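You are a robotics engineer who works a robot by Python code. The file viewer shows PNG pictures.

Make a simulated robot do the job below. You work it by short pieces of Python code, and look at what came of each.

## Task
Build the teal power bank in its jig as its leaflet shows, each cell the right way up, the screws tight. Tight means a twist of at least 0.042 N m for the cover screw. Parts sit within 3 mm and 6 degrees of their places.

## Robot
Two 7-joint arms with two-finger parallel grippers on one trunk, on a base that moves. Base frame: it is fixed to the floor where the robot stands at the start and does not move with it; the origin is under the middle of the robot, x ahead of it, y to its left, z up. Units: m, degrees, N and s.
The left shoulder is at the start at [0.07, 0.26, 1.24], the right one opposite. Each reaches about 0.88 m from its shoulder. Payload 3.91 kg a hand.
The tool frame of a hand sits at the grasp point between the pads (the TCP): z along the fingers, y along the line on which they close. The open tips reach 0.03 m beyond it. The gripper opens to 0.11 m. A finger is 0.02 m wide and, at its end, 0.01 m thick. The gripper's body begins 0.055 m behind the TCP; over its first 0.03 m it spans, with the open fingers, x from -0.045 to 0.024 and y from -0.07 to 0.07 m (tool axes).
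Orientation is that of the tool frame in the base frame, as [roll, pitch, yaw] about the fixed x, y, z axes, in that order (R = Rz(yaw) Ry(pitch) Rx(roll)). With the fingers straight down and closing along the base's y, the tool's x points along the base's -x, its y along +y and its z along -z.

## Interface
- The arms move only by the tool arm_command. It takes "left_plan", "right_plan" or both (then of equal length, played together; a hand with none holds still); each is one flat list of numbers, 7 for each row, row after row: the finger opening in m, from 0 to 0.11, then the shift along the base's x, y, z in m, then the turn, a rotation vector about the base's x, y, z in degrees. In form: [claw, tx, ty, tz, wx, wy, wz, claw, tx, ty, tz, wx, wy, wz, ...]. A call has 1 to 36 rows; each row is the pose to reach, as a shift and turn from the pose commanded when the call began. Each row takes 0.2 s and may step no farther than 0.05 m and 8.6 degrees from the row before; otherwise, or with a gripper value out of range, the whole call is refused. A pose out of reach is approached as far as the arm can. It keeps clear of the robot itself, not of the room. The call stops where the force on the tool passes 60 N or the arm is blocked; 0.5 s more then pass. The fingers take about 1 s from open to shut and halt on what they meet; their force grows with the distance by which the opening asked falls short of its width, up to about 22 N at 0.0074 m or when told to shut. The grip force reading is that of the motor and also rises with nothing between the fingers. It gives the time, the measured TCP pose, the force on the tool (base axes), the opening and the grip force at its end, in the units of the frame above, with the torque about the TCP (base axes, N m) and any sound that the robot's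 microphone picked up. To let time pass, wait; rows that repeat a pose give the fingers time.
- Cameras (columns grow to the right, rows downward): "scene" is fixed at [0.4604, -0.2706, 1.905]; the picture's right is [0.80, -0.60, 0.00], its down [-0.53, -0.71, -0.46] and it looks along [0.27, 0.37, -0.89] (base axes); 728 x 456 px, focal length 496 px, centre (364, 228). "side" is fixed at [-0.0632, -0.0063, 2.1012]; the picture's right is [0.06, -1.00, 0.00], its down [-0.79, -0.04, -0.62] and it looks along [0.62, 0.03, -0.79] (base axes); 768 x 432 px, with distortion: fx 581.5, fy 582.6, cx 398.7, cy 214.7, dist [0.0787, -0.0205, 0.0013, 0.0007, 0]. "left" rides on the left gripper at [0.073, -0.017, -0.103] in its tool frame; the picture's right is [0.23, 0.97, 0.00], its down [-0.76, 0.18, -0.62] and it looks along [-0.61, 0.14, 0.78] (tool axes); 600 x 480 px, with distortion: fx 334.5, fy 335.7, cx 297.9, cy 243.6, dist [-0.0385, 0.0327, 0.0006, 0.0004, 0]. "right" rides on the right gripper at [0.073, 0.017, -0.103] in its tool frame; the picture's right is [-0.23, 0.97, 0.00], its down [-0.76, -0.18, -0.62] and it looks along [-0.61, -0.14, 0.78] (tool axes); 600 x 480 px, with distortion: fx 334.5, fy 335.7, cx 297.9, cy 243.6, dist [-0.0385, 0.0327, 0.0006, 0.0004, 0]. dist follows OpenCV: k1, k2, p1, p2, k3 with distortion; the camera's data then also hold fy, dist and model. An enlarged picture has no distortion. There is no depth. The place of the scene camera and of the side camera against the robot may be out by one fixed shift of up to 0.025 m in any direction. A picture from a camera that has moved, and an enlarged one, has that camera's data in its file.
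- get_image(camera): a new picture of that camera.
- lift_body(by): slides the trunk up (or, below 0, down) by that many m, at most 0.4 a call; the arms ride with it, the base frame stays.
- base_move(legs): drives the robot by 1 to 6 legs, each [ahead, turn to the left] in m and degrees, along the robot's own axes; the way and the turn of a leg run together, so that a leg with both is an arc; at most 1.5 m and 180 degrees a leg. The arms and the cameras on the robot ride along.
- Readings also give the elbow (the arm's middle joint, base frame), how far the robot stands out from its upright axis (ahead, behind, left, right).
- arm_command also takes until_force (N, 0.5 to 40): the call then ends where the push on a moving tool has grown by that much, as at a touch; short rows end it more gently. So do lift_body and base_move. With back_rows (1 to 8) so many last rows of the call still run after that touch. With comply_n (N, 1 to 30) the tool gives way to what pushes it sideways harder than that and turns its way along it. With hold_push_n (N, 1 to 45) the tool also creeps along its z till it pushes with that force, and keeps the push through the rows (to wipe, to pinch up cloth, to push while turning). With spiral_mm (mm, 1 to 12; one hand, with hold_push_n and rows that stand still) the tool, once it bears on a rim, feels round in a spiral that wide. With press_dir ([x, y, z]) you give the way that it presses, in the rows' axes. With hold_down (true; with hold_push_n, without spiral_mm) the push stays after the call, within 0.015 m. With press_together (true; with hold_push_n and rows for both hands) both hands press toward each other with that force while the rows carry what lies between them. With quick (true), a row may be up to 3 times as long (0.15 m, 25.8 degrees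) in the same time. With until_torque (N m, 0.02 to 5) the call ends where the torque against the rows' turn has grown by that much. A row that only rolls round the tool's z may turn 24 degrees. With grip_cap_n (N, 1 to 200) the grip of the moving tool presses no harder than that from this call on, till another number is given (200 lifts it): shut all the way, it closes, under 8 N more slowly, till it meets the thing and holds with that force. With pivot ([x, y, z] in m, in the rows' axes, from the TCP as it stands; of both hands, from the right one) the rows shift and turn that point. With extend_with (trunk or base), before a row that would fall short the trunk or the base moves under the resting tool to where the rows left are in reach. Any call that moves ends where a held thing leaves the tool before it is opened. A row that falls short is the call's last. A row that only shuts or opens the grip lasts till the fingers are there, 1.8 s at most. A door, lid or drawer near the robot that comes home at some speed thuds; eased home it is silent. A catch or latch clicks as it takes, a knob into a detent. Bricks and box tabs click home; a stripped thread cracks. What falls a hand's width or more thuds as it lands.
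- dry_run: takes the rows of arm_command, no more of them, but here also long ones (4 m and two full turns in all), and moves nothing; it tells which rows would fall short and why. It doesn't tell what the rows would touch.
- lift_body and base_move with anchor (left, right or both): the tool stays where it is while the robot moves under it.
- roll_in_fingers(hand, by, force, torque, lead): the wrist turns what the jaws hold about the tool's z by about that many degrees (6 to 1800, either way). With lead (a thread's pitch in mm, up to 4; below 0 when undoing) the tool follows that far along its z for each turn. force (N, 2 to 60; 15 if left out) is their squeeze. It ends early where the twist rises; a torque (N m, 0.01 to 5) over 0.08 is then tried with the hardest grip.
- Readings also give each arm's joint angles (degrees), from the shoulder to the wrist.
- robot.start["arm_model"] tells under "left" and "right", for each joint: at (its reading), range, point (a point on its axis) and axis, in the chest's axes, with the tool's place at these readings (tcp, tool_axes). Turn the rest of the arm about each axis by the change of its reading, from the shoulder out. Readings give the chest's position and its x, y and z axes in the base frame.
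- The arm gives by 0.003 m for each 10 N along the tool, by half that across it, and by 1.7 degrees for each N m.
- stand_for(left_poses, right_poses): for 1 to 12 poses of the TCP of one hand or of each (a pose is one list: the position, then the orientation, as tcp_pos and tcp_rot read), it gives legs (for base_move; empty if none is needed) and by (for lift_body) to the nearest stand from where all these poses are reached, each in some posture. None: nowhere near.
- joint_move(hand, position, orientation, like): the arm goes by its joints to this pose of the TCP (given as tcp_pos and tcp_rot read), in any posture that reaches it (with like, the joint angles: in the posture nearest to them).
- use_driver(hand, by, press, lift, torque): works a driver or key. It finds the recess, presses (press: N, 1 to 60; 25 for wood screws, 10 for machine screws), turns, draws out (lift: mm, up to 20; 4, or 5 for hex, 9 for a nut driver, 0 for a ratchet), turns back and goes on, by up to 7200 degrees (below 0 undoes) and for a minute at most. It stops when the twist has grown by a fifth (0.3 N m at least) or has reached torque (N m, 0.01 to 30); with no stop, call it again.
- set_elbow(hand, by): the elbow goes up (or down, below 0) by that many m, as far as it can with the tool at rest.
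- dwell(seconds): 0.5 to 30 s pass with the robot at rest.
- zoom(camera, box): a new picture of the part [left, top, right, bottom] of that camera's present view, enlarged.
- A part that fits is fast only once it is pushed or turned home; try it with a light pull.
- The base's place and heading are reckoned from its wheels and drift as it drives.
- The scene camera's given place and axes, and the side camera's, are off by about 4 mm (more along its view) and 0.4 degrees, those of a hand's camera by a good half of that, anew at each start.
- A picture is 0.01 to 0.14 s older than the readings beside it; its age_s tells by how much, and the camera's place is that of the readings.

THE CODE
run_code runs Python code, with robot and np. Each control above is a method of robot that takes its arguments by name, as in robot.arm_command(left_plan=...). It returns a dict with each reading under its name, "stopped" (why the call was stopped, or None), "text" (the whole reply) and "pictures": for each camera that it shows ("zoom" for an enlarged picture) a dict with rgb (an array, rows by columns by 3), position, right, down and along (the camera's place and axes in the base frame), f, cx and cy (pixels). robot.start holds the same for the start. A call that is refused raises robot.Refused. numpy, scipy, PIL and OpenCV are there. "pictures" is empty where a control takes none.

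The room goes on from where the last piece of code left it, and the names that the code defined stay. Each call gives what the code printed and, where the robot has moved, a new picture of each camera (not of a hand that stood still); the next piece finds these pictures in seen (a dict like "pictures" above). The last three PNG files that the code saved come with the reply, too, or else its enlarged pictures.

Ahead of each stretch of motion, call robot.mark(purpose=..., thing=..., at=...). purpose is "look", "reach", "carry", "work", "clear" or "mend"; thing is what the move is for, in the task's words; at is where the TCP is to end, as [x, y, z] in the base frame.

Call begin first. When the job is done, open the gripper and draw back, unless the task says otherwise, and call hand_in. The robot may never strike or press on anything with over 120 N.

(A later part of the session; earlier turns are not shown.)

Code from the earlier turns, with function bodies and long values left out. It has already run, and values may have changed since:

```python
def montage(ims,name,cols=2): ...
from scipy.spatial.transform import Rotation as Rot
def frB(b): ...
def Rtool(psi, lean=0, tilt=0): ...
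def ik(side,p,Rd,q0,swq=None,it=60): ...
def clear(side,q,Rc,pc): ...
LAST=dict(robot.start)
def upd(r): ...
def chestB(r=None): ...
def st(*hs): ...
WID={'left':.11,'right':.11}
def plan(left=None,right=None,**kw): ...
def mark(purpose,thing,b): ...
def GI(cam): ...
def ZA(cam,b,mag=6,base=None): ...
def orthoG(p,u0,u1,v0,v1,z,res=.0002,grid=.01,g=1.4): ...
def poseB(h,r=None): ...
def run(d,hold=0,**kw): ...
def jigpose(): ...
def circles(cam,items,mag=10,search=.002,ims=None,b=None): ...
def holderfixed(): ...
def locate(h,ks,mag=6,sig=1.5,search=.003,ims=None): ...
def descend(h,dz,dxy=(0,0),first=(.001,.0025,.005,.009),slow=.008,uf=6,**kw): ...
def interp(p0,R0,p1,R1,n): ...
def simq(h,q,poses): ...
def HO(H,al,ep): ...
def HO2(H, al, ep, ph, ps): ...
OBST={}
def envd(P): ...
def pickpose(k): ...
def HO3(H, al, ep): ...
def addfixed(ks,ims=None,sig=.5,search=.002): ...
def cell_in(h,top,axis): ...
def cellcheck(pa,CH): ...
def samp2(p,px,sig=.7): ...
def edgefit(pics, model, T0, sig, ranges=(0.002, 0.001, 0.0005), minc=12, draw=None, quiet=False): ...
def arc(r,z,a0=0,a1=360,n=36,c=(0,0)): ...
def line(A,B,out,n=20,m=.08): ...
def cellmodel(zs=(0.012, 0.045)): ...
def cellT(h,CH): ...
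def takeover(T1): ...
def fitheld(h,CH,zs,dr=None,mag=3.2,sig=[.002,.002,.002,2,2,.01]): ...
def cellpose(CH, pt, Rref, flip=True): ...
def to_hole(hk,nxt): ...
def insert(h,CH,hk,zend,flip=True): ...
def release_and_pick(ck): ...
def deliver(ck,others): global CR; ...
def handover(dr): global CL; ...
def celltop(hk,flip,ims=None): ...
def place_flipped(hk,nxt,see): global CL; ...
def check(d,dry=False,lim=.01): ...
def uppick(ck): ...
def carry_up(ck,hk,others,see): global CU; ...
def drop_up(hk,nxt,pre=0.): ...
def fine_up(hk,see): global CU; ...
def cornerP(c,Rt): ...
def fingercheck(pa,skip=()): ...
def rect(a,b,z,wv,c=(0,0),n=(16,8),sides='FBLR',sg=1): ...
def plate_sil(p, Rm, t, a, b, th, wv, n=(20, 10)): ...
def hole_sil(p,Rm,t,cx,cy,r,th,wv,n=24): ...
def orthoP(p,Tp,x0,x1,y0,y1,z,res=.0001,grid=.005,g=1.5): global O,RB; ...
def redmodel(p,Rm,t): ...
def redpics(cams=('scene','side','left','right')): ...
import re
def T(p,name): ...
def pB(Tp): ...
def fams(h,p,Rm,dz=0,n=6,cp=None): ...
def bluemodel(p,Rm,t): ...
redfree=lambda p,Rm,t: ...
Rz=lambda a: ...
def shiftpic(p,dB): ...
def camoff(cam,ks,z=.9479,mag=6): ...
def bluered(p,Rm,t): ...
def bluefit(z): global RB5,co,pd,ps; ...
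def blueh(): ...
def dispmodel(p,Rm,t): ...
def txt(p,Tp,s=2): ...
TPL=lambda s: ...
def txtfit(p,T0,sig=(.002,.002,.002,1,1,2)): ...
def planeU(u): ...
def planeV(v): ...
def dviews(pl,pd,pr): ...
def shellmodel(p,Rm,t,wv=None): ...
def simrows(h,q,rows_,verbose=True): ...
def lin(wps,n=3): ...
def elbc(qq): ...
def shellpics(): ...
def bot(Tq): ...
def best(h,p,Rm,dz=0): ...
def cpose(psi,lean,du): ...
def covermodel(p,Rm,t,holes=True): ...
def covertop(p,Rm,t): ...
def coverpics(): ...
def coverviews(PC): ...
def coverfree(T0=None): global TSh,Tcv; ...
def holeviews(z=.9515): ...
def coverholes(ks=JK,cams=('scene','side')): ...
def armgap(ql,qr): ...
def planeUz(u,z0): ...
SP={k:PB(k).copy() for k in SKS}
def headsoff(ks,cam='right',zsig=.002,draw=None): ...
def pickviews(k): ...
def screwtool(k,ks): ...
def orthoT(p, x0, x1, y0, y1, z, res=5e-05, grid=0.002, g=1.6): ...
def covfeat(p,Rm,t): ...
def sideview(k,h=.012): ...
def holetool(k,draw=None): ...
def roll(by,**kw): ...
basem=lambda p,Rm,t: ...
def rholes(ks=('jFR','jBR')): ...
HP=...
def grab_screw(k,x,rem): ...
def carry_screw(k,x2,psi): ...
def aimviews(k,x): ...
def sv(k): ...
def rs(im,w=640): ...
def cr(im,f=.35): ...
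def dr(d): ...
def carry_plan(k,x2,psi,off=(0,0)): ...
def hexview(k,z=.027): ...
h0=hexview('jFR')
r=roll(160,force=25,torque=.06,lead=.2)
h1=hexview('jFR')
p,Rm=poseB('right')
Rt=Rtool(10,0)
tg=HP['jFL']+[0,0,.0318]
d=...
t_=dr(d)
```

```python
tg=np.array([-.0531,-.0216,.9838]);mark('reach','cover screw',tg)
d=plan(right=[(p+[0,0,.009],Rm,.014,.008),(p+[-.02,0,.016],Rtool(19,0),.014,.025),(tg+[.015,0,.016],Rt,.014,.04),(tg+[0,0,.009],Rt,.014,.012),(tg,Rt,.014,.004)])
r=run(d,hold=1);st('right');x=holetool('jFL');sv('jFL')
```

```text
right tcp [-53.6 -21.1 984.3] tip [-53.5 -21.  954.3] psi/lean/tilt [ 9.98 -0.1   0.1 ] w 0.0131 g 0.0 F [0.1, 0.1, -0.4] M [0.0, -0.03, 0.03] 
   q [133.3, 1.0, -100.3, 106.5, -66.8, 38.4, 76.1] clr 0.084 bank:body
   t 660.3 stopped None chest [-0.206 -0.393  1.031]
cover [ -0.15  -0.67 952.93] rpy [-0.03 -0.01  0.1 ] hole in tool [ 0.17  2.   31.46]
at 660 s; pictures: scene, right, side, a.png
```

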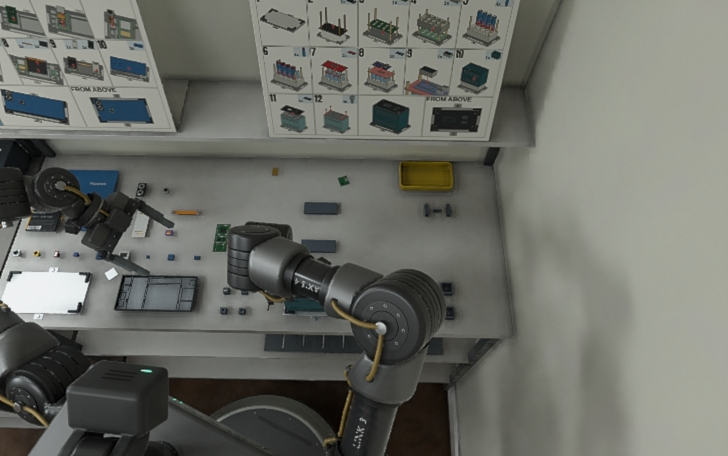

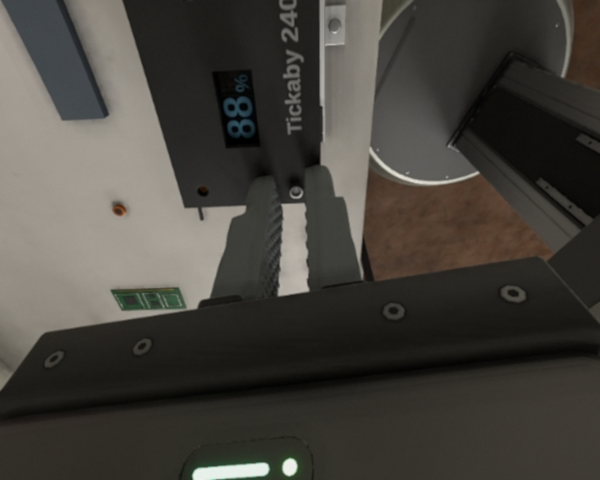

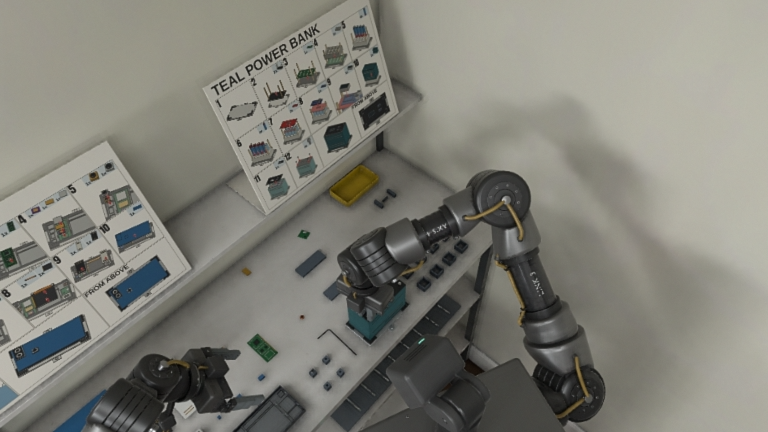

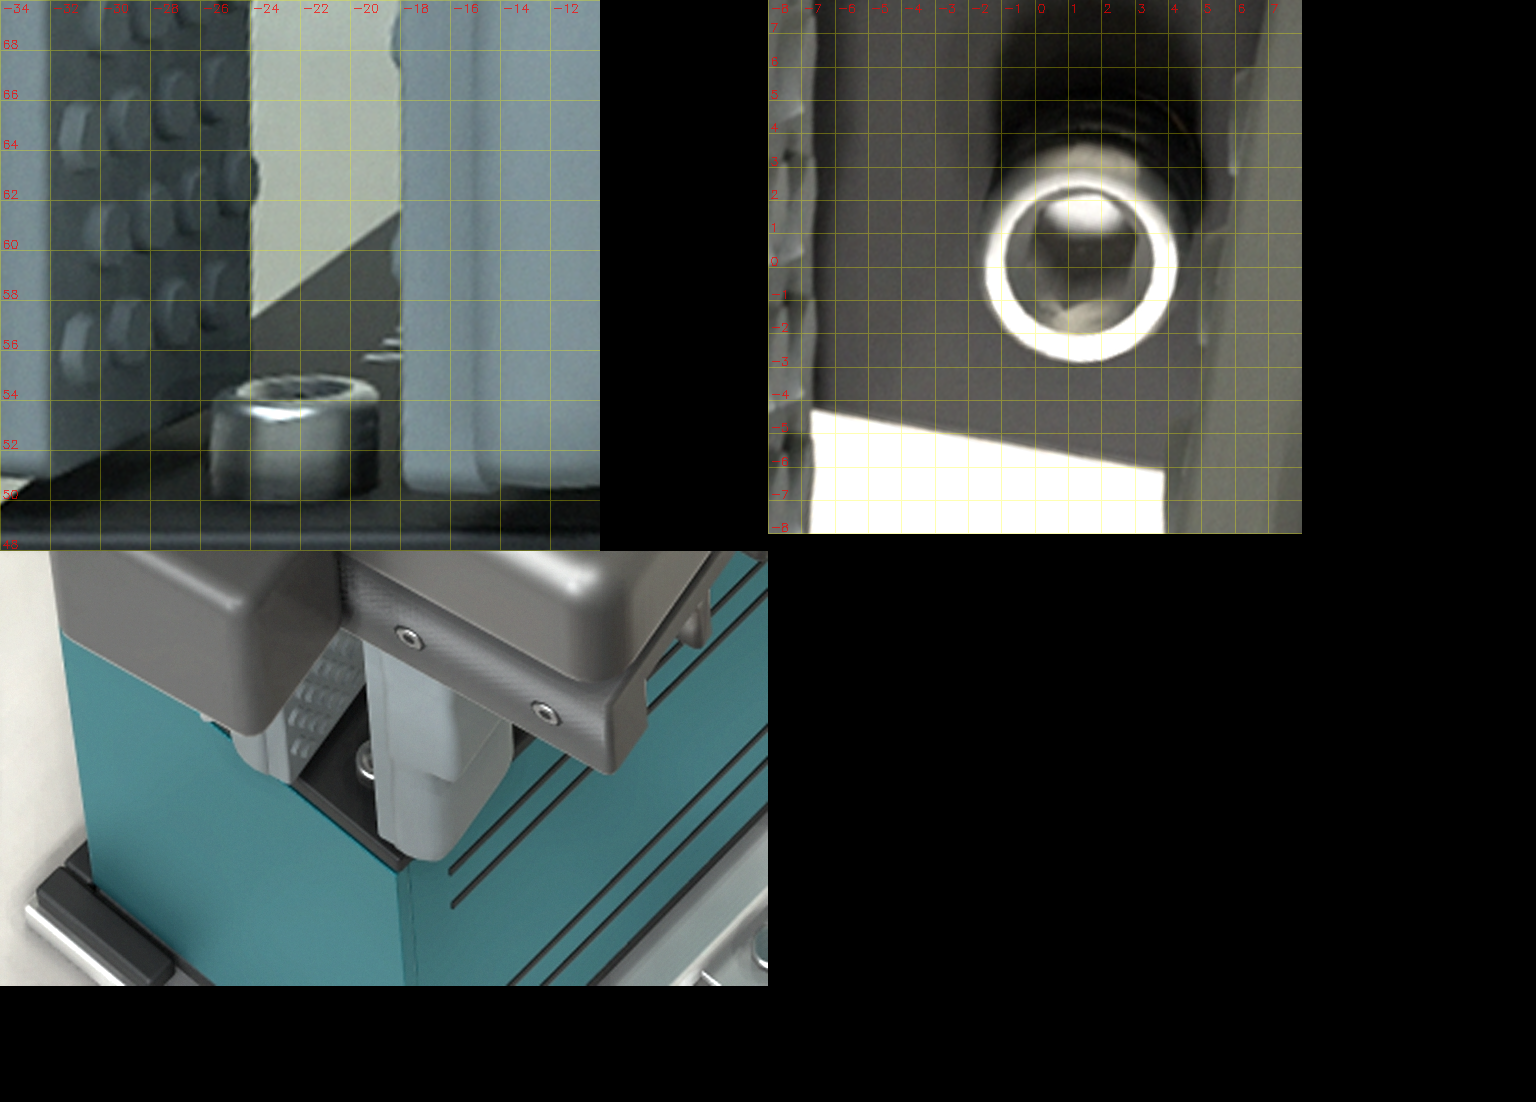

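```python
p,Rm=poseB('right');mark('work','cover screw',p+Rm@[0,.0011,.0005])
r=run({'right':[(p+Rm@[-.0002,.0011,.0005],Rm,.013)]},hold=0);st('right');x=holetool('jFL')
h0=hexview('jFL')
r=roll(300,force=25,torque=.06,lead=.2)
h1=hexview('jFL');montage([h0,h1,sideview('jFL')],'a.png',3)
```

```text
right tcp [-53.2 -22.  983.6] tip [-53.2 -22.  953.6] psi/lean/tilt [ 9.98 -0.1   0.1 ] w 0.0131 g 0.1 F [-0.4, -0.1, 0.0] M [-0.02, 0.0, 0.0] 
   q [133.2, 1.2, -100.2, 106.9, -66.8, 38.3, 76.3] clr 0.084 bank:body
   t 660.9 stopped None chest [-0.206 -0.393  1.031]
cover [  0.    -0.44 952.15] rpy [-0.02 -0.03  0.09] hole in tool [-0.22  0.66 31.27]
['time: 683.1', 'fingers rolled: 103.0', 'strokes: 3', 'stopped: the twist at the wrist rose to the torque asked for']
right tcp [-54.1 -21.4 983.3] tip [-53.8 -21.3 953.3] psi/lean/tilt [129.49   0.2   -0.5 ] w 0.0122 g 0.1 F [0.4, 0.2, 0.1] M [0.01, 0.02, -0.03] 
   q [135.6, 0.5, -103.3, 107.1, -62.8, 39.4, -42.3] clr 0.084 bank:body
   t 683.1 stopped the twist at the wrist rose to the torque asked for chest [-0.206 -0.393  1.031]
at 683 s; pictures: scene, right, side, a.png
```

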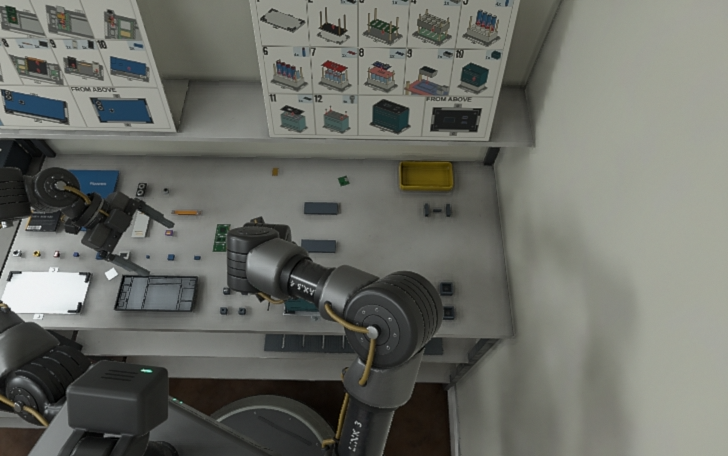

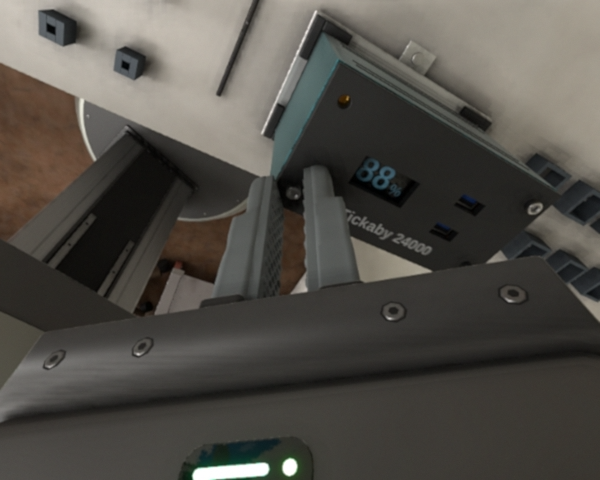

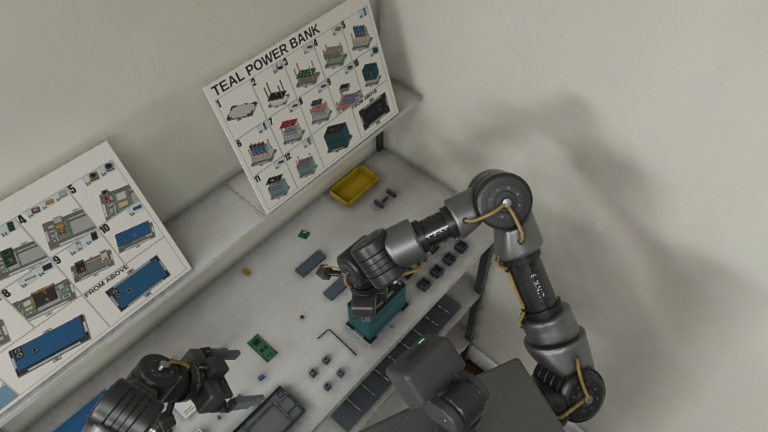

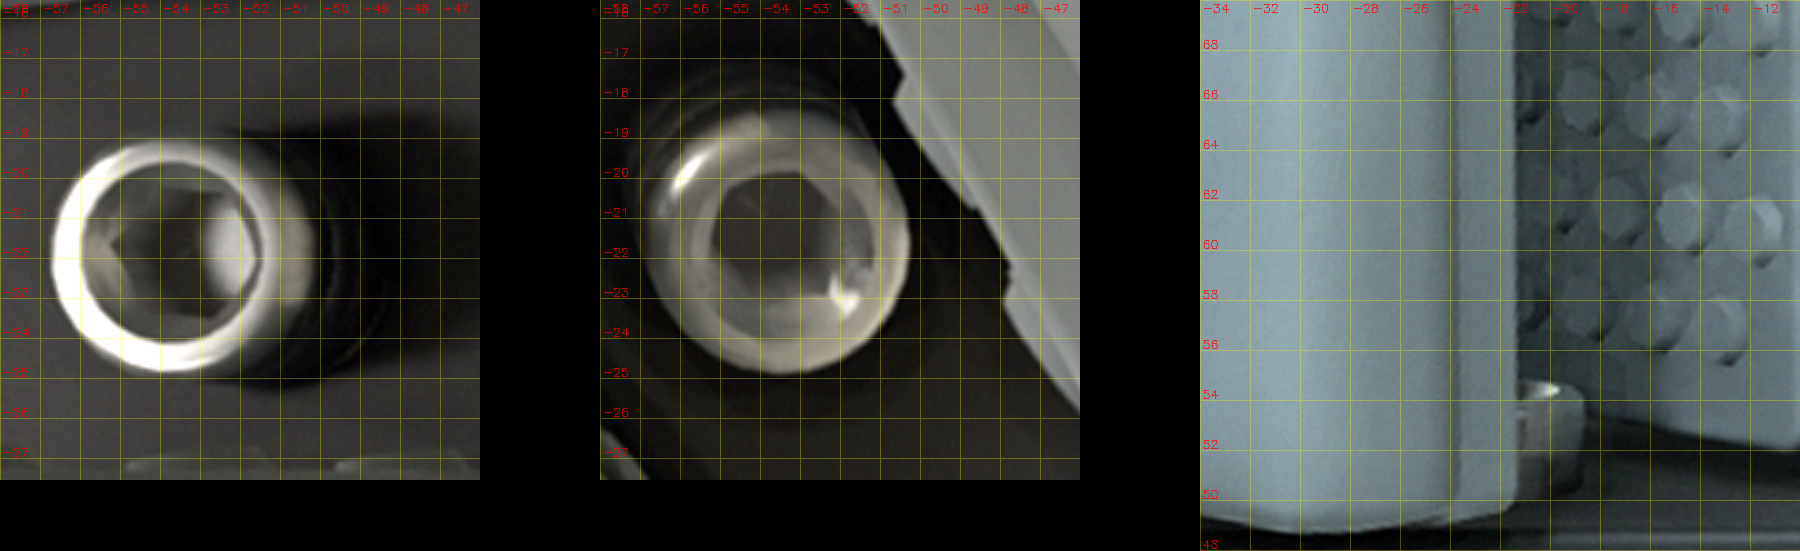

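```python
o=[];k='jBL'
for cam in('scene','side','right'):
    p_=ZA(cam,HP[k],12);c_=np.round(HP[k]*1000)/1000
    for z in(.9515,.948):o.append(orthoG(p_,c_[0]-.006,c_[0]+.004,c_[1]-.005,c_[1]+.005,z,.000032,.001,2.6))
montage(o,'a.png',6)
k='sBL';rem=['sBL'];hv0=SP[k]+[0,0,.033];p,Rm=poseB('right')
def topick(psi,zz=0):
    Rv=Rtool(psi,0);f=lambda a:Rtool(129.5+(psi-129.5)*a,0)
    return plan(right=[(p+[0,0,.009],Rm,.013,.008),(p+[-.025,.004,.016],f(.1),.014,.025),(np.array([-.14,0,.975]),f(.6),.016,.035),(hv0+[.012,0,.04],Rv,.016,.035),(hv0+[0,0,.012],Rv,.016,.03),(hv0,Rv,.016,.01)]+([(hv0-[0,0,zz],Rv,.016,.01)] if zz else []))
for psi in(130,110,90,70,50):
    d_=topick(psi,.007);print(psi,len(d_['right']),dr(d_)[:400]);
    try: check(d_,dry=False,lim=.015)
    except AssertionError as e: print(e)
```

```text
130 11 right hand would fall short: row 8 (row 8: the arm would meet the robot's body; short by 0.008 m and 0.0 degrees; another posture of the arm reaches the last pose; with extend_with the robot looks for a place from which the rows are in reach)
sim right 11 rows, worst (0.07, 'bank:body', 10) end q [119. -22. -95.  87. -74.  27. -42.] unreached [7, 8, 9, 10]
arms (0.08, 'body', 'cam', 7)
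plan too tight
110 11 right hand would fall short: row 8 (row 8: the arm would meet the robot's body; short by 0.009 m and 0.0 degrees; the last pose is in reach with the trunk moved by 0.05 m; with extend_with the robot looks for a place from which the rows are in reach)
sim right 11 rows, worst (0.07, 'bank:body', 10) end q [119. -22. -95.  87. -74.  27. -22.] unreached [7, 8, 9, 10]
arms (0.094, 'body', 'j6', 10)
plan too tight
90 12 every row is in reach
sim right 12 rows, worst (0.077, 'bank:body', 11) end q [119. -22. -95.  87. -74.  27.  -2.] unreached [9, 10, 11]
arms (0.094, 'body', 'j6', 11)
plan too tight
70 15 right hand would fall short: row 12 (row 12: the arm would meet the robot's body; short by 0.006 m and 0.0 degrees; another posture of the arm reaches the last pose; with extend_with the robot looks for a place from which the rows are in reach)
sim right 15 rows, worst (0.078, 'bank:body', 14) end q [119. -22. -95.  87. -74.  27.  18.] unreached [11, 12, 13, 14]
arms (0.094, 'body', 'j6', 14)
plan too tight
50 17 every row is in reach
sim right 17 rows, worst (0.071, 'bank:cam', 16) end q [119. -22. -95.  87. -74.  27.  38.] unreached [14, 15, 16]
arms (0.094, 'body', 'j6', 16)
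plan too tight
at 683 s; pictures: scene, side, a.png
```

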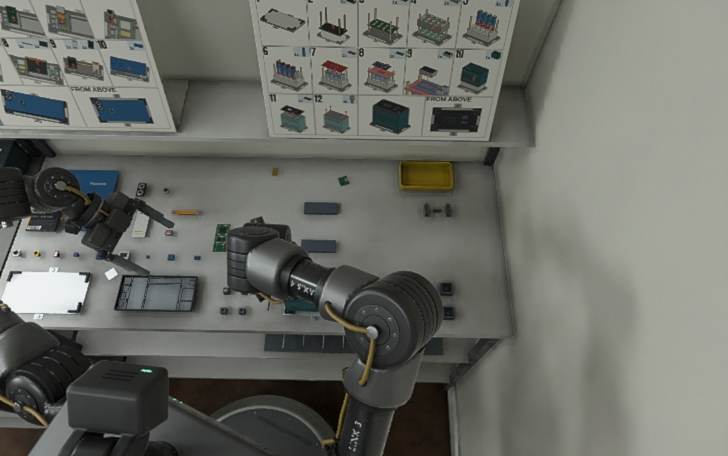

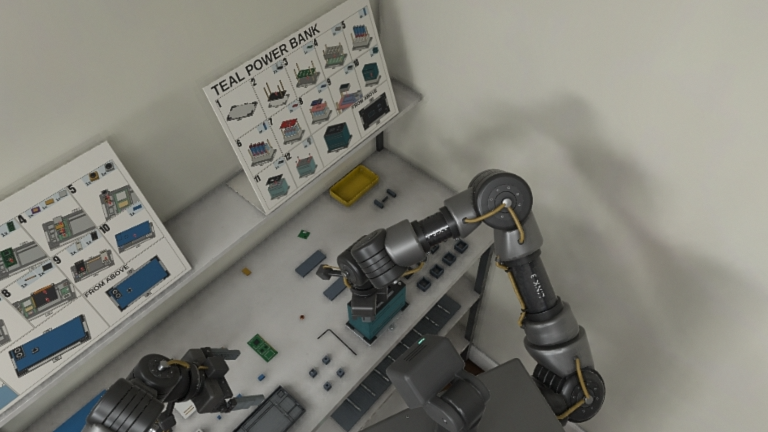

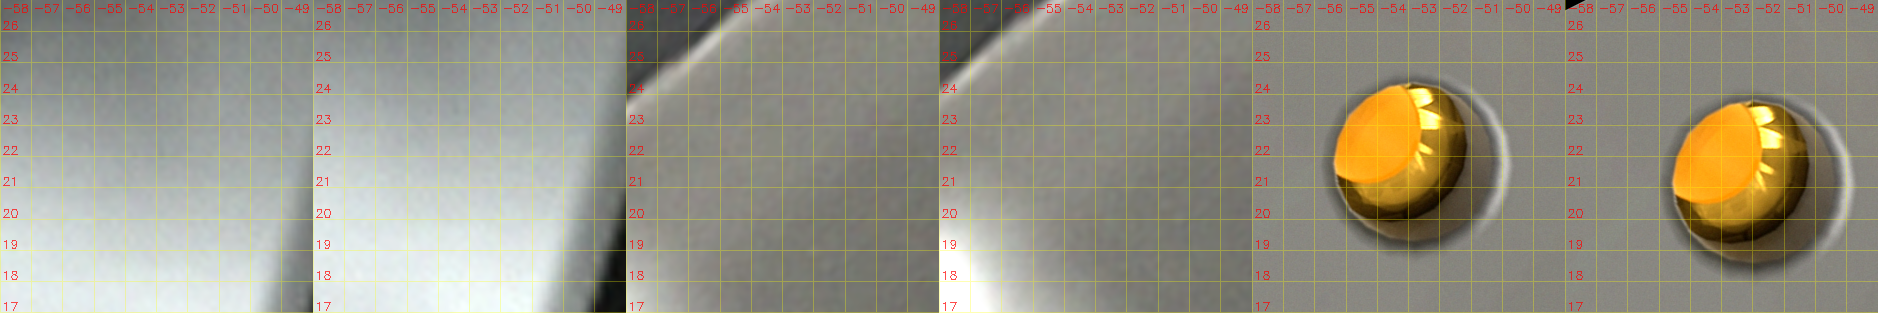

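```python
Rc,pc=chestB()
for dz in(-.05,0,.04,.07,.10,.14):
    q=np.array(LAST['right_joint angles']);res=[]
    d_=topick(90,.007)['right']
    for p_,R_,_ in d_:
        q,ok=ik('right',Rc.T@(p_-pc-[0,0,dz]),Rc.T@R_,q)
    print(dz,np.round(q),ok)
    for psi in (180,):
        q2=q.copy()
        for a in np.linspace(0,1,12):
            p_=d_[-1][0]*(1-a)+a*(HP['jBL']+[0,0,.032]);q2,ok=ik('right',Rc.T@(p_-pc-[0,0,dz]),Rc.T@Rtool(90+90*a,0),q2)
        print('    at hole',np.round(q2),ok)
def poseWlist(pb,Rb):
    return [float(x) for x in frB(pb)]+[float(x) for x in Rot.from_matrix(RB@Rb).as_euler('xyz',degrees=True)]
print(robot.stand_for(right_poses=[poseWlist(hv0-[0,0,.007],Rtool(90,0)),poseWlist(hv0+[0,0,.04],Rtool(90,0)),poseWlist(HP['jBL']+[0,0,.032],Rtool(180,0))])['text'])
```

```text
-0.05 [129. -22. -98.  85. -69.  38.  -2.] True
    at hole [ 146.   -5. -118.   93.  -51.   53. -100.] True
0 [119. -22. -95.  87. -74.  27.  -2.] False
    at hole [ 135.   -4. -109.   96.  -63.   42. -101.] True
0.04 [111. -22. -94.  87. -78.  19.  -3.] False
    at hole [ 126.   -3. -103.   97.  -70.   34. -102.] True
0.07 [103. -22. -91.  87. -83.  12.  -4.] False
    at hole [ 117.   -2.  -97.   98.  -78.   26. -102.] True
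0.1 [ 98. -22. -93.  86. -83.   8.  -5.] False
    at hole [ 113.   -3.  -97.   99.  -78.   22. -101.] True
0.14 [ 92. -22. -94.  85. -83.   2.  -7.] False
    at hole [ 108.   -3.  -98.   99.  -79.   16. -101.] True
legs: []
by: 0.1
at 683 s; pictures: scene, side
```

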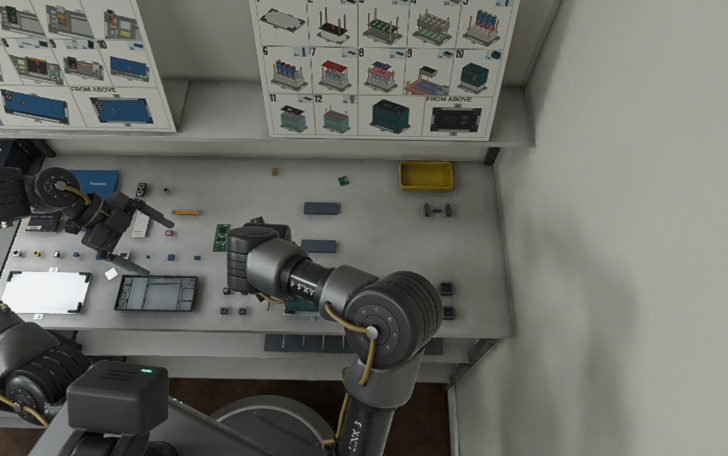

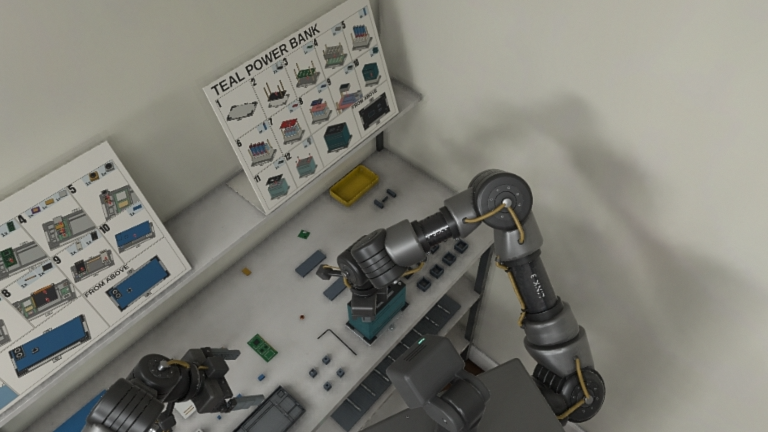

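```python
d=topick(90);RV=Rtool(90,0);g_=hv0-[0,0,.007]
for ex in([0,0,0],[-.003,.003,0],[-.008,.008,0],[-.015,.015,0]):
    e=[(g_+ex,RV,.013),(g_+ex+[0,0,.006],RV,.013),(g_+ex+[0,0,.012],RV,.013),(g_+[.008,0,.035],Rtool(94,0),.013),(g_+[.015,0,.06],Rtool(99,0),.013),(g_+[.04,0,.08],Rtool(106,0),.013)]
    print(ex,dr({'right':d['right']+e})[:300])
print(len(d['right']))
```

```text
[0, 0, 0] right hand would fall short: row 9 (row 9: the arm would meet the robot's body; short by 0.018 m and 0.0 degrees; another posture of the arm reaches the last pose; with extend_with the robot looks for a place from which the rows are in reach)
[-0.003, 0.003, 0] right hand would fall short: row 9, 12, 13, 14 (row 9: the arm would meet the robot's body; short by 0.018 m and 0.0 degrees; another posture of the arm reaches the last pose; with extend_with the robot looks for a place from which the rows are in reach)
[-0.008, 0.008, 0] right hand would fall short: row 9, 12, 13, 14 (row 9: the arm would meet the robot's body; short by 0.018 m and 0.0 degrees; another posture of the arm reaches the last pose; with extend_with the robot looks for a place from which the rows are in reach)
[-0.015, 0.015, 0] right hand would fall short: row 9, 12, 13, 14 (row 9: the arm would meet the robot's body; short by 0.018 m and 0.0 degrees; another posture of the arm reaches the last pose; with extend_with the robot looks for a place from which the rows are in reach)
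11
at 683 s; pictures: scene, side
```

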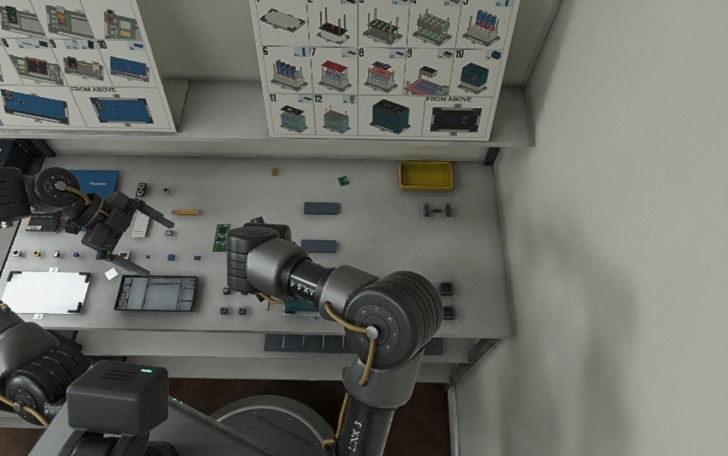

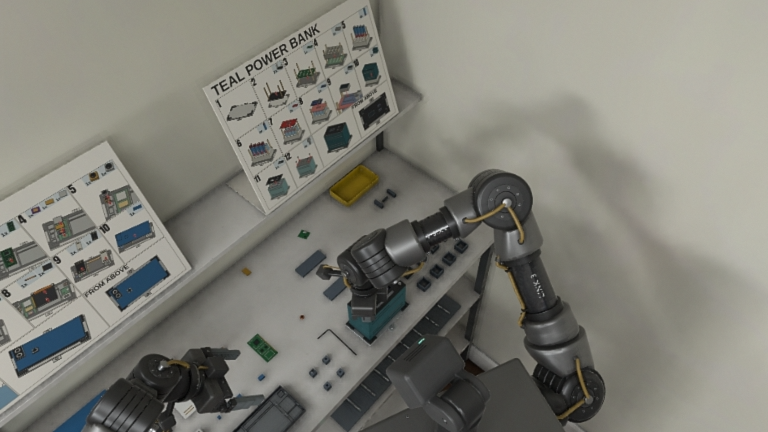

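```python
Rc,pc=chestB()
for turn in(6,9,12):
    Rz_=Rot.from_euler('z',turn,degrees=True).as_matrix();Rc2=Rz_@Rc
    q=np.array(LAST['right_joint angles']);okk=[]
    for p_,R_,_ in topick(90,.007)['right']:
        q,ok=ik('right',Rc2.T@(p_-pc),Rc2.T@R_,q);okk.append(ok)
    print(turn,'pick',np.round(q),all(okk),clear('right',q,Rc2,pc))
    for a in np.linspace(0,1,12):
        p_=(hv0+[0,0,.06])*(1-a)+a*(HP['jBL']+[0,0,.032]);q,ok=ik('right',Rc2.T@(p_-pc),Rc2.T@Rtool(90+90*a,0),q)
    print('    at hole',np.round(q),ok,clear('right',q,Rc2,pc))
    pl,Rl=poseB('left');ql,ok=ik('left',Rc2.T@(pl-pc),Rc2.T@Rl,np.array(LAST['left_joint angles']));print('    left anchored',np.round(ql),ok,clear('left',ql,Rc2,pc))
    print('    left riding',np.round((pc+Rz_@(pl-pc))*1e3),clear('left',np.array(LAST['left_joint angles']),Rc2,pc))
print(OBST)
p_=GI('side');p2=GI('scene');montage([p_['rgb'],p2['rgb']],'a.png',2)
```

```text
6 pick [ 123.  -17. -102.   94.  -65.   30.    7.] True (0.07843591892254131, 'bank:body')
    at hole [ 140.    2. -117.  104.  -53.   43.  -93.] True (0.08391543822731298, 'bank:body')
    left anchored [ 132.   68. -105.  129.  -54.   40.   86.] True (0.09279030763955398, 'shelf:j6')
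    left riding [-378.   43.  998.] (0.1222253381386017, 'shelf:body')
9 pick [ 123.  -14. -102.   98.  -65.   29.   10.] True (0.07843447926436647, 'bank:body')
    at hole [ 140.    5. -116.  107.  -55.   42.  -91.] True (0.08391388301905436, 'bank:body')
    left anchored [ 130.   63. -105.  126.  -51.   39.   85.] True (0.09301069811313706, 'shelf:j6')
    left riding [-401.   33.  998.] (0.13283313250156895, 'shelf:body')
12 pick [ 123.  -10. -103.  101.  -65.   28.   13.] True (0.07843308762872056, 'bank:body')
    at hole [ 139.    9. -115.  110.  -57.   40.  -90.] True (0.08391228558555422, 'bank:body')
    left anchored [ 129.   59. -106.  124.  -48.   40.   84.] True (0.09331373297232554, 'shelf:j6')
    left riding [-423.   23.  998.] (0.14472545582697338, 'shelf:body')
{'tray': (array([0.185, 0.285, 0.85 ]), array([0.325, 0.37 , 0.875])), 'bank': (array([-0.0615, -0.033 ,  0.85  ]), array([0.063 , 0.0335, 0.9516]))}
at 683 s; pictures: a.png
```

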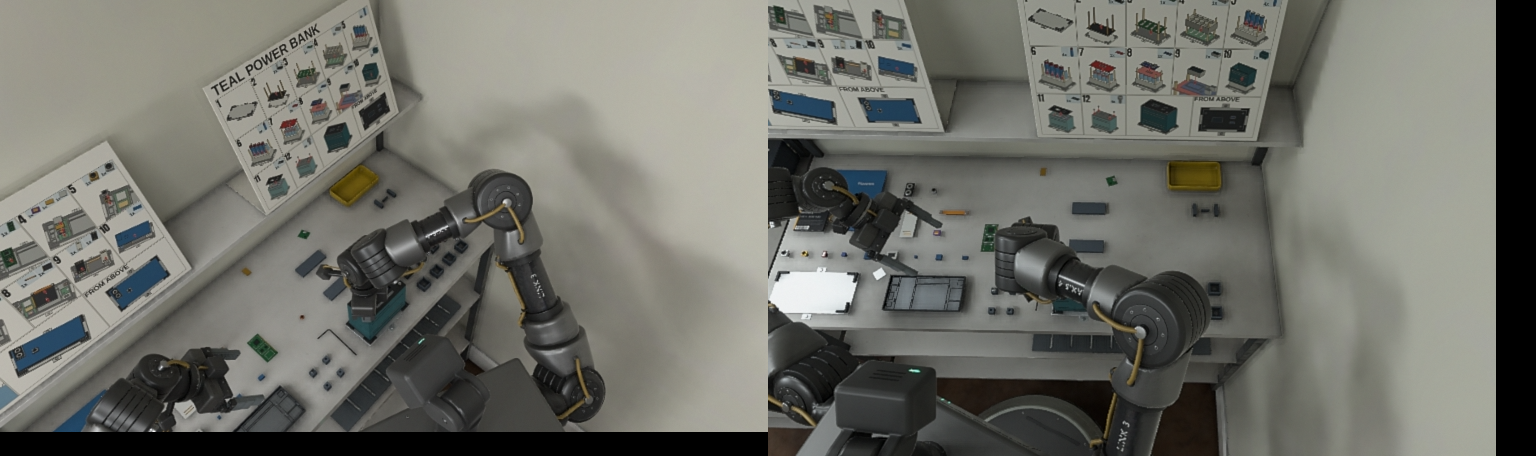

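```python
p,Rm=poseB('right');mark('reach','cover screw',hv0)
d=plan(right=[(p+[0,0,.009],Rm,.013,.008),(p+[0,0,.02],Rtool(120,0),.016,.015)])
r=run(d);st('right')
assert poseB('right')[0][2]>.999
r=upd(robot.base_move(legs=[[0,9]]));print([l for l in r['text'].split('\n') if not re.match(r'(left|right)_|chest|stands|trunk',l)]);st()
```

```text
right tcp [ -54.3  -21.2 1003.7] tip [-54.2 -21.2 973.7] psi/lean/tilt [119.88   0.1   -0.2 ] w 0.015 g 0.0 F [-0.3, -0.8, 0.1] M [0.01, 0.0, 0.01] 
   q [136.8, 0.9, -101.8, 105.0, -65.2, 42.0, -34.8] clr 0.104 bank:body
   t 684.3 stopped None chest [-0.206 -0.393  1.031]
['time: 686.0', 'robot x, y, heading: [0.2031, -0.0938, 37.3]']
left tcp [-400.7   34.1  998.9] tip [-381.4   32.2  976.1] psi/lean/tilt [174.28  40.4   -0.17] w 0.0994 g 0.1 F [0.2, -0.4, -0.6] M [-0.03, 0.01, -0.03] 
   q [136.5, 76.8, -102.6, 133.7, -60.4, 41.1, 88.6] clr 0.133 shelf:body
right tcp [-113.1   -3.1 1003.7] tip [-113.2   -3.1  973.7] psi/lean/tilt [128.98  -0.2    0.1 ] w 0.015 g 0.0 F [-0.3, -0.5, -0.3] M [-0.04, 0.01, 0.0] 
   q [136.7, 1.2, -101.6, 105.2, -65.1, 41.9, -34.8] clr 0.104 bank:body
   t 686.0 stopped None chest [-0.206 -0.393  1.031]
at 686 s; pictures: scene, right, left, side
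```

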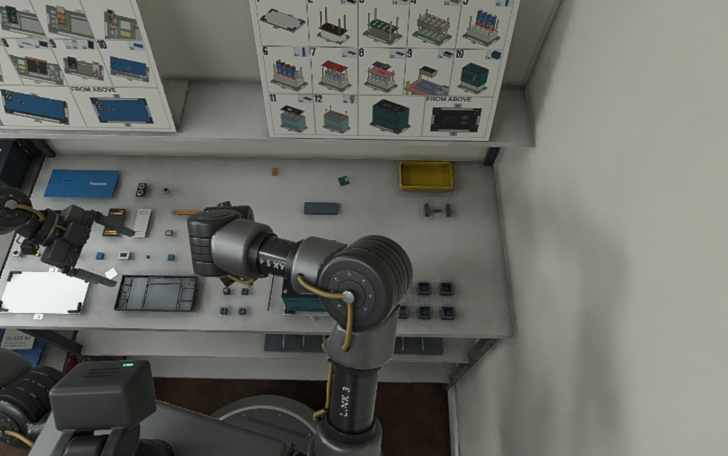

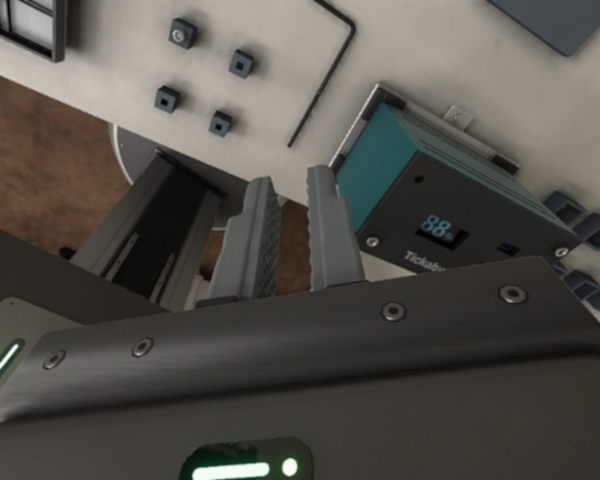

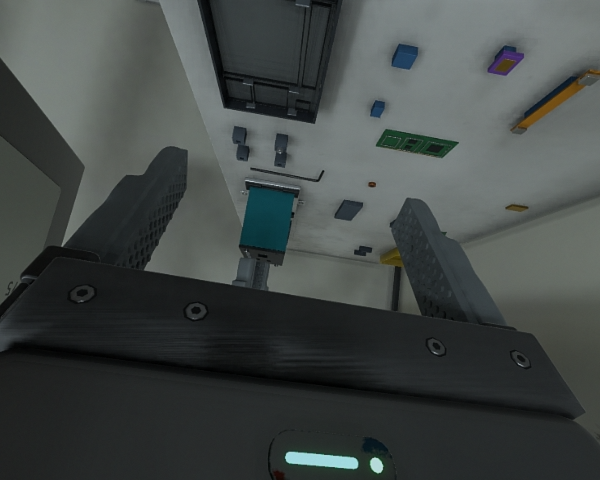

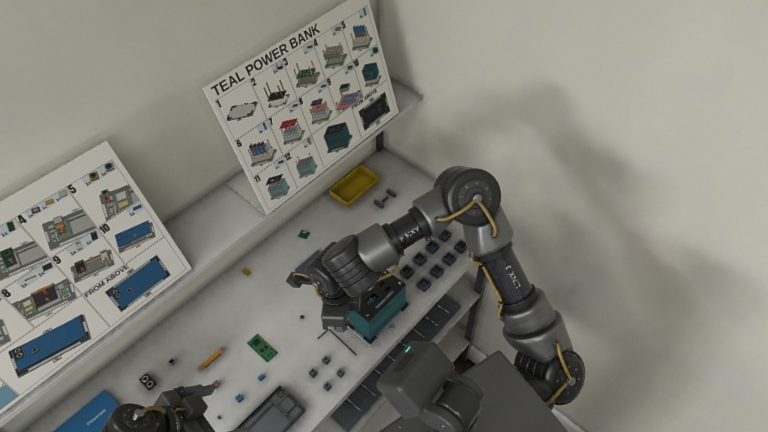

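```python
x=screwtool(k,rem);x_=holetool('jBL')
pr=ZA('right',SP[k],8);c_=np.round(SP[k]*1000)/1000
montage([orthoG(pr,c_[0]-.012,c_[0]+.012,c_[1]-.012,c_[1]+.012,SP[k][2],.00005,.002,1.6)],'a.png',1)
p,Rm=poseB('right');RV=Rtool(100,0)
d=plan(right=[(hv0+[.015,0,.045],RV,.016,.035),(hv0+[0,0,.012],RV,.016,.03),(hv0,RV,.016,.01)])
g_=hv0-[0,0,.007]
for ex in([0,0,0],[-.008,.008,0]):
    e=[(g_+ex,RV,.013),(g_+ex+[0,0,.006],RV,.013),(g_+ex+[0,0,.012],RV,.013),(g_+[.008,0,.035],Rtool(104,0),.013),(g_+[.015,0,.06],Rtool(109,0),.013),(g_+[.04,0,.08],Rtool(116,0),.013)]
    print(ex,dr({'right':d['right']+e})[:300])
check(d,dry=False,lim=.015)
```

```text
off [-0.28 -0.84 -0.01] screw in tool [ 63.55 -59.54 136.54]
cover [ -2.66   0.45 955.29] rpy [-0.02  0.14 -0.21] hole in tool [-16.33  61.01  48.16]
[0, 0, 0] every row is in reach
[-0.008, 0.008, 0] every row is in reach
sim right 9 rows, worst (0.076, 'bank:body', 8) end q [ 124.  -13. -102.   97.  -65.   30.   -1.] unreached []
arms (0.153, 'body', 'j6', 8)
at 686 s; pictures: scene, side, a.png
```

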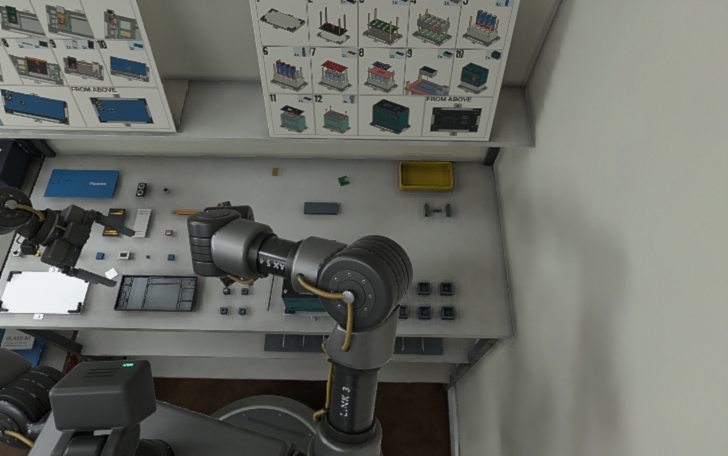

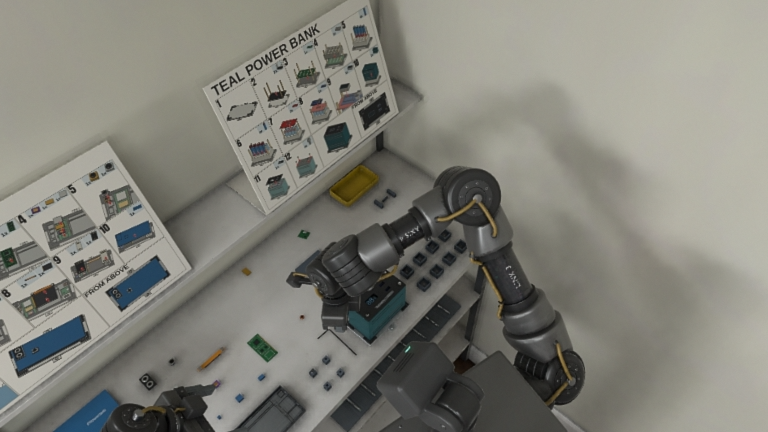

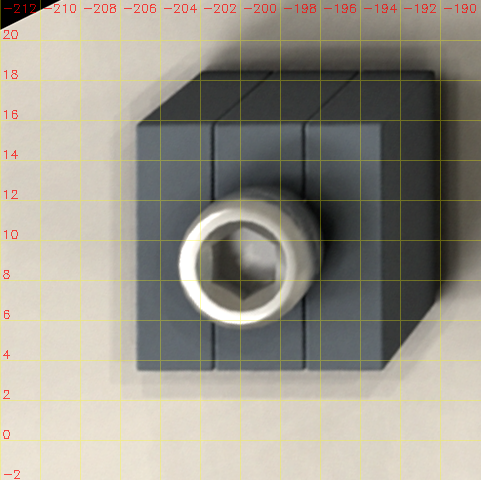

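```python
RV=Rtool(90,0);hv0=SP[k]+[-.0002,-.0004,.033];mark('reach','cover screw',hv0)
d=plan(right=[(hv0+[.015,0,.045],RV,.016,.035),(hv0+[0,0,.012],RV,.016,.03),(hv0,RV,.016,.01)])
t_=dr(d);assert 'every row' in t_;check(d,dry=False,lim=.015)
r=run(d,hold=1);st('right');print([l for l in r['text'].split('\n') if 'reach' in l])
x=screwtool(k,rem)
pr=ZA('right',SP[k],6);montage([orthoT(pr,-.010,.010,-.010,.010,x[2],.00004,.001,2)],'a.png',1)
```

```text
sim right 10 rows, worst (0.08, 'bank:body', 9) end q [ 123.  -13. -101.   97.  -66.   30.    9.] unreached []
arms (0.153, 'body', 'j6', 9)
right tcp [-199.6   10.4  899.4] tip [-199.4   10.2  869.4] psi/lean/tilt [90.09  0.4  -0.2 ] w 0.015 g 0.0 F [-1.4, 0.2, -0.7] M [-0.03, 0.02, 0.0] 
   q [122.6, -13.2, -100.6, 97.4, -67.1, 29.3, 8.9] clr 0.079 bank:body
   t 688.3 stopped None chest [-0.206 -0.393  1.031]
[]
off [-0.1  -0.74 -0.14] screw in tool [-1.16 -0.2  31.9 ]
at 688 s; pictures: scene, right, side, a.png
```

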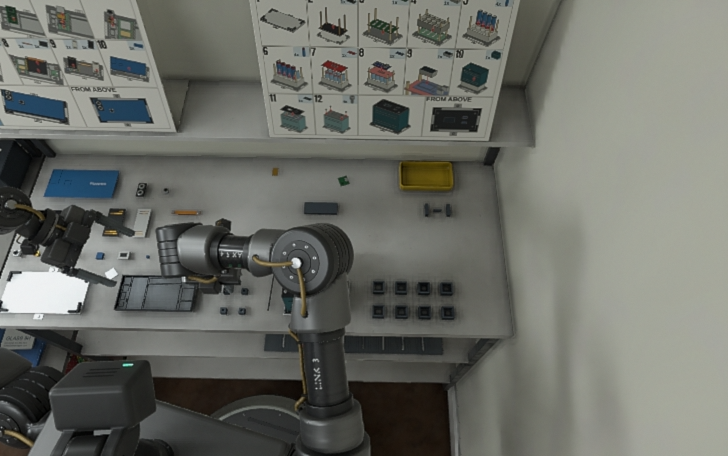

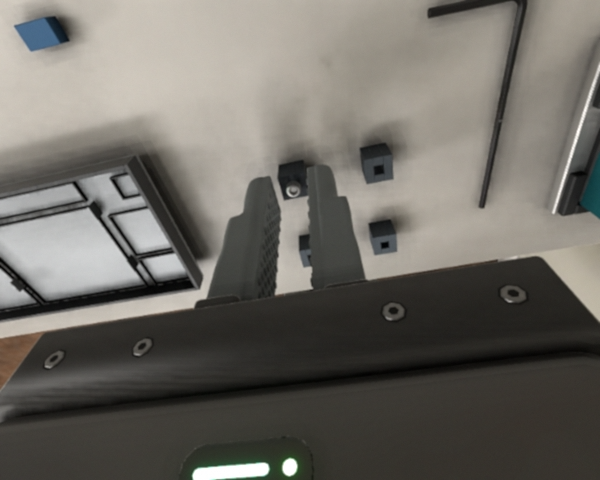

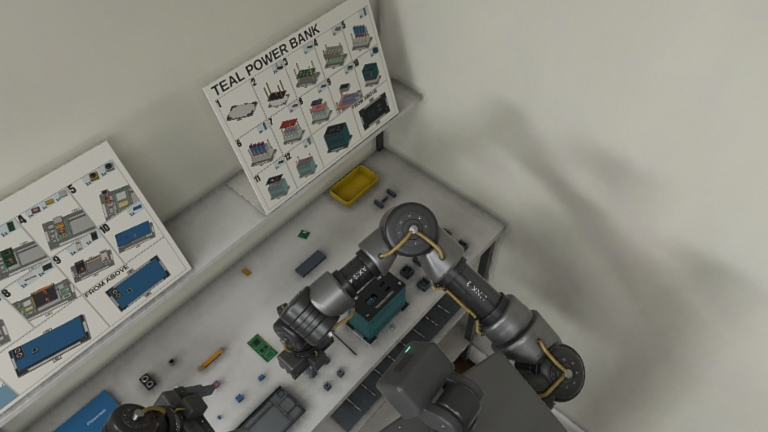

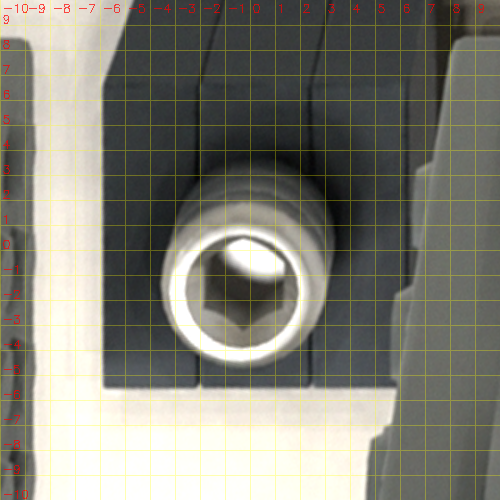

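```python
p,Rm=poseB('right');g=p+Rm@np.array([-.0012,-.0002,x[2]-.0268])
r=run({'right':[(g+[0,0,.003],Rm,.014),(g+[0,0,.0008],Rm,.013),(g,Rm,.013)]},hold=1)
x2=screwtool(k,rem);pr=ZA('right',SP[k],6);a0=orthoT(pr,-.010,.010,-.010,.010,x2[2],.00004,.001,2)
assert abs(x2[0])<.0013 and .0258<x2[2]<.0277,'check'
p,Rm=poseB('right');r=run({'right':[(p,Rm,0.)]},hold=1);st('right');assert .004<LAST['right_width']<.009
pr=ZA('right',SP[k],6);montage([a0,orthoT(pr,-.010,.010,-.010,.010,x2[2],.00004,.001,2)],'a.png',2)
```

```text
off [-0.7   0.11 -0.14] screw in tool [-0.03  0.35 27.2 ]
right tcp [-200.5    9.9  894.4] tip [-200.4    9.9  864.4] psi/lean/tilt [89.98  0.   -0.1 ] w 0.0055 g 21.6 F [0.2, 0.5, 0.6] M [-0.02, 0.0, 0.0] 
   q [122.1, -13.4, -100.7, 97.9, -67.0, 28.3, 9.5] clr 0.079 bank:body
   t 690.0 stopped None chest [-0.206 -0.393  1.031]
at 690 s; pictures: scene, right, side, a.png
```

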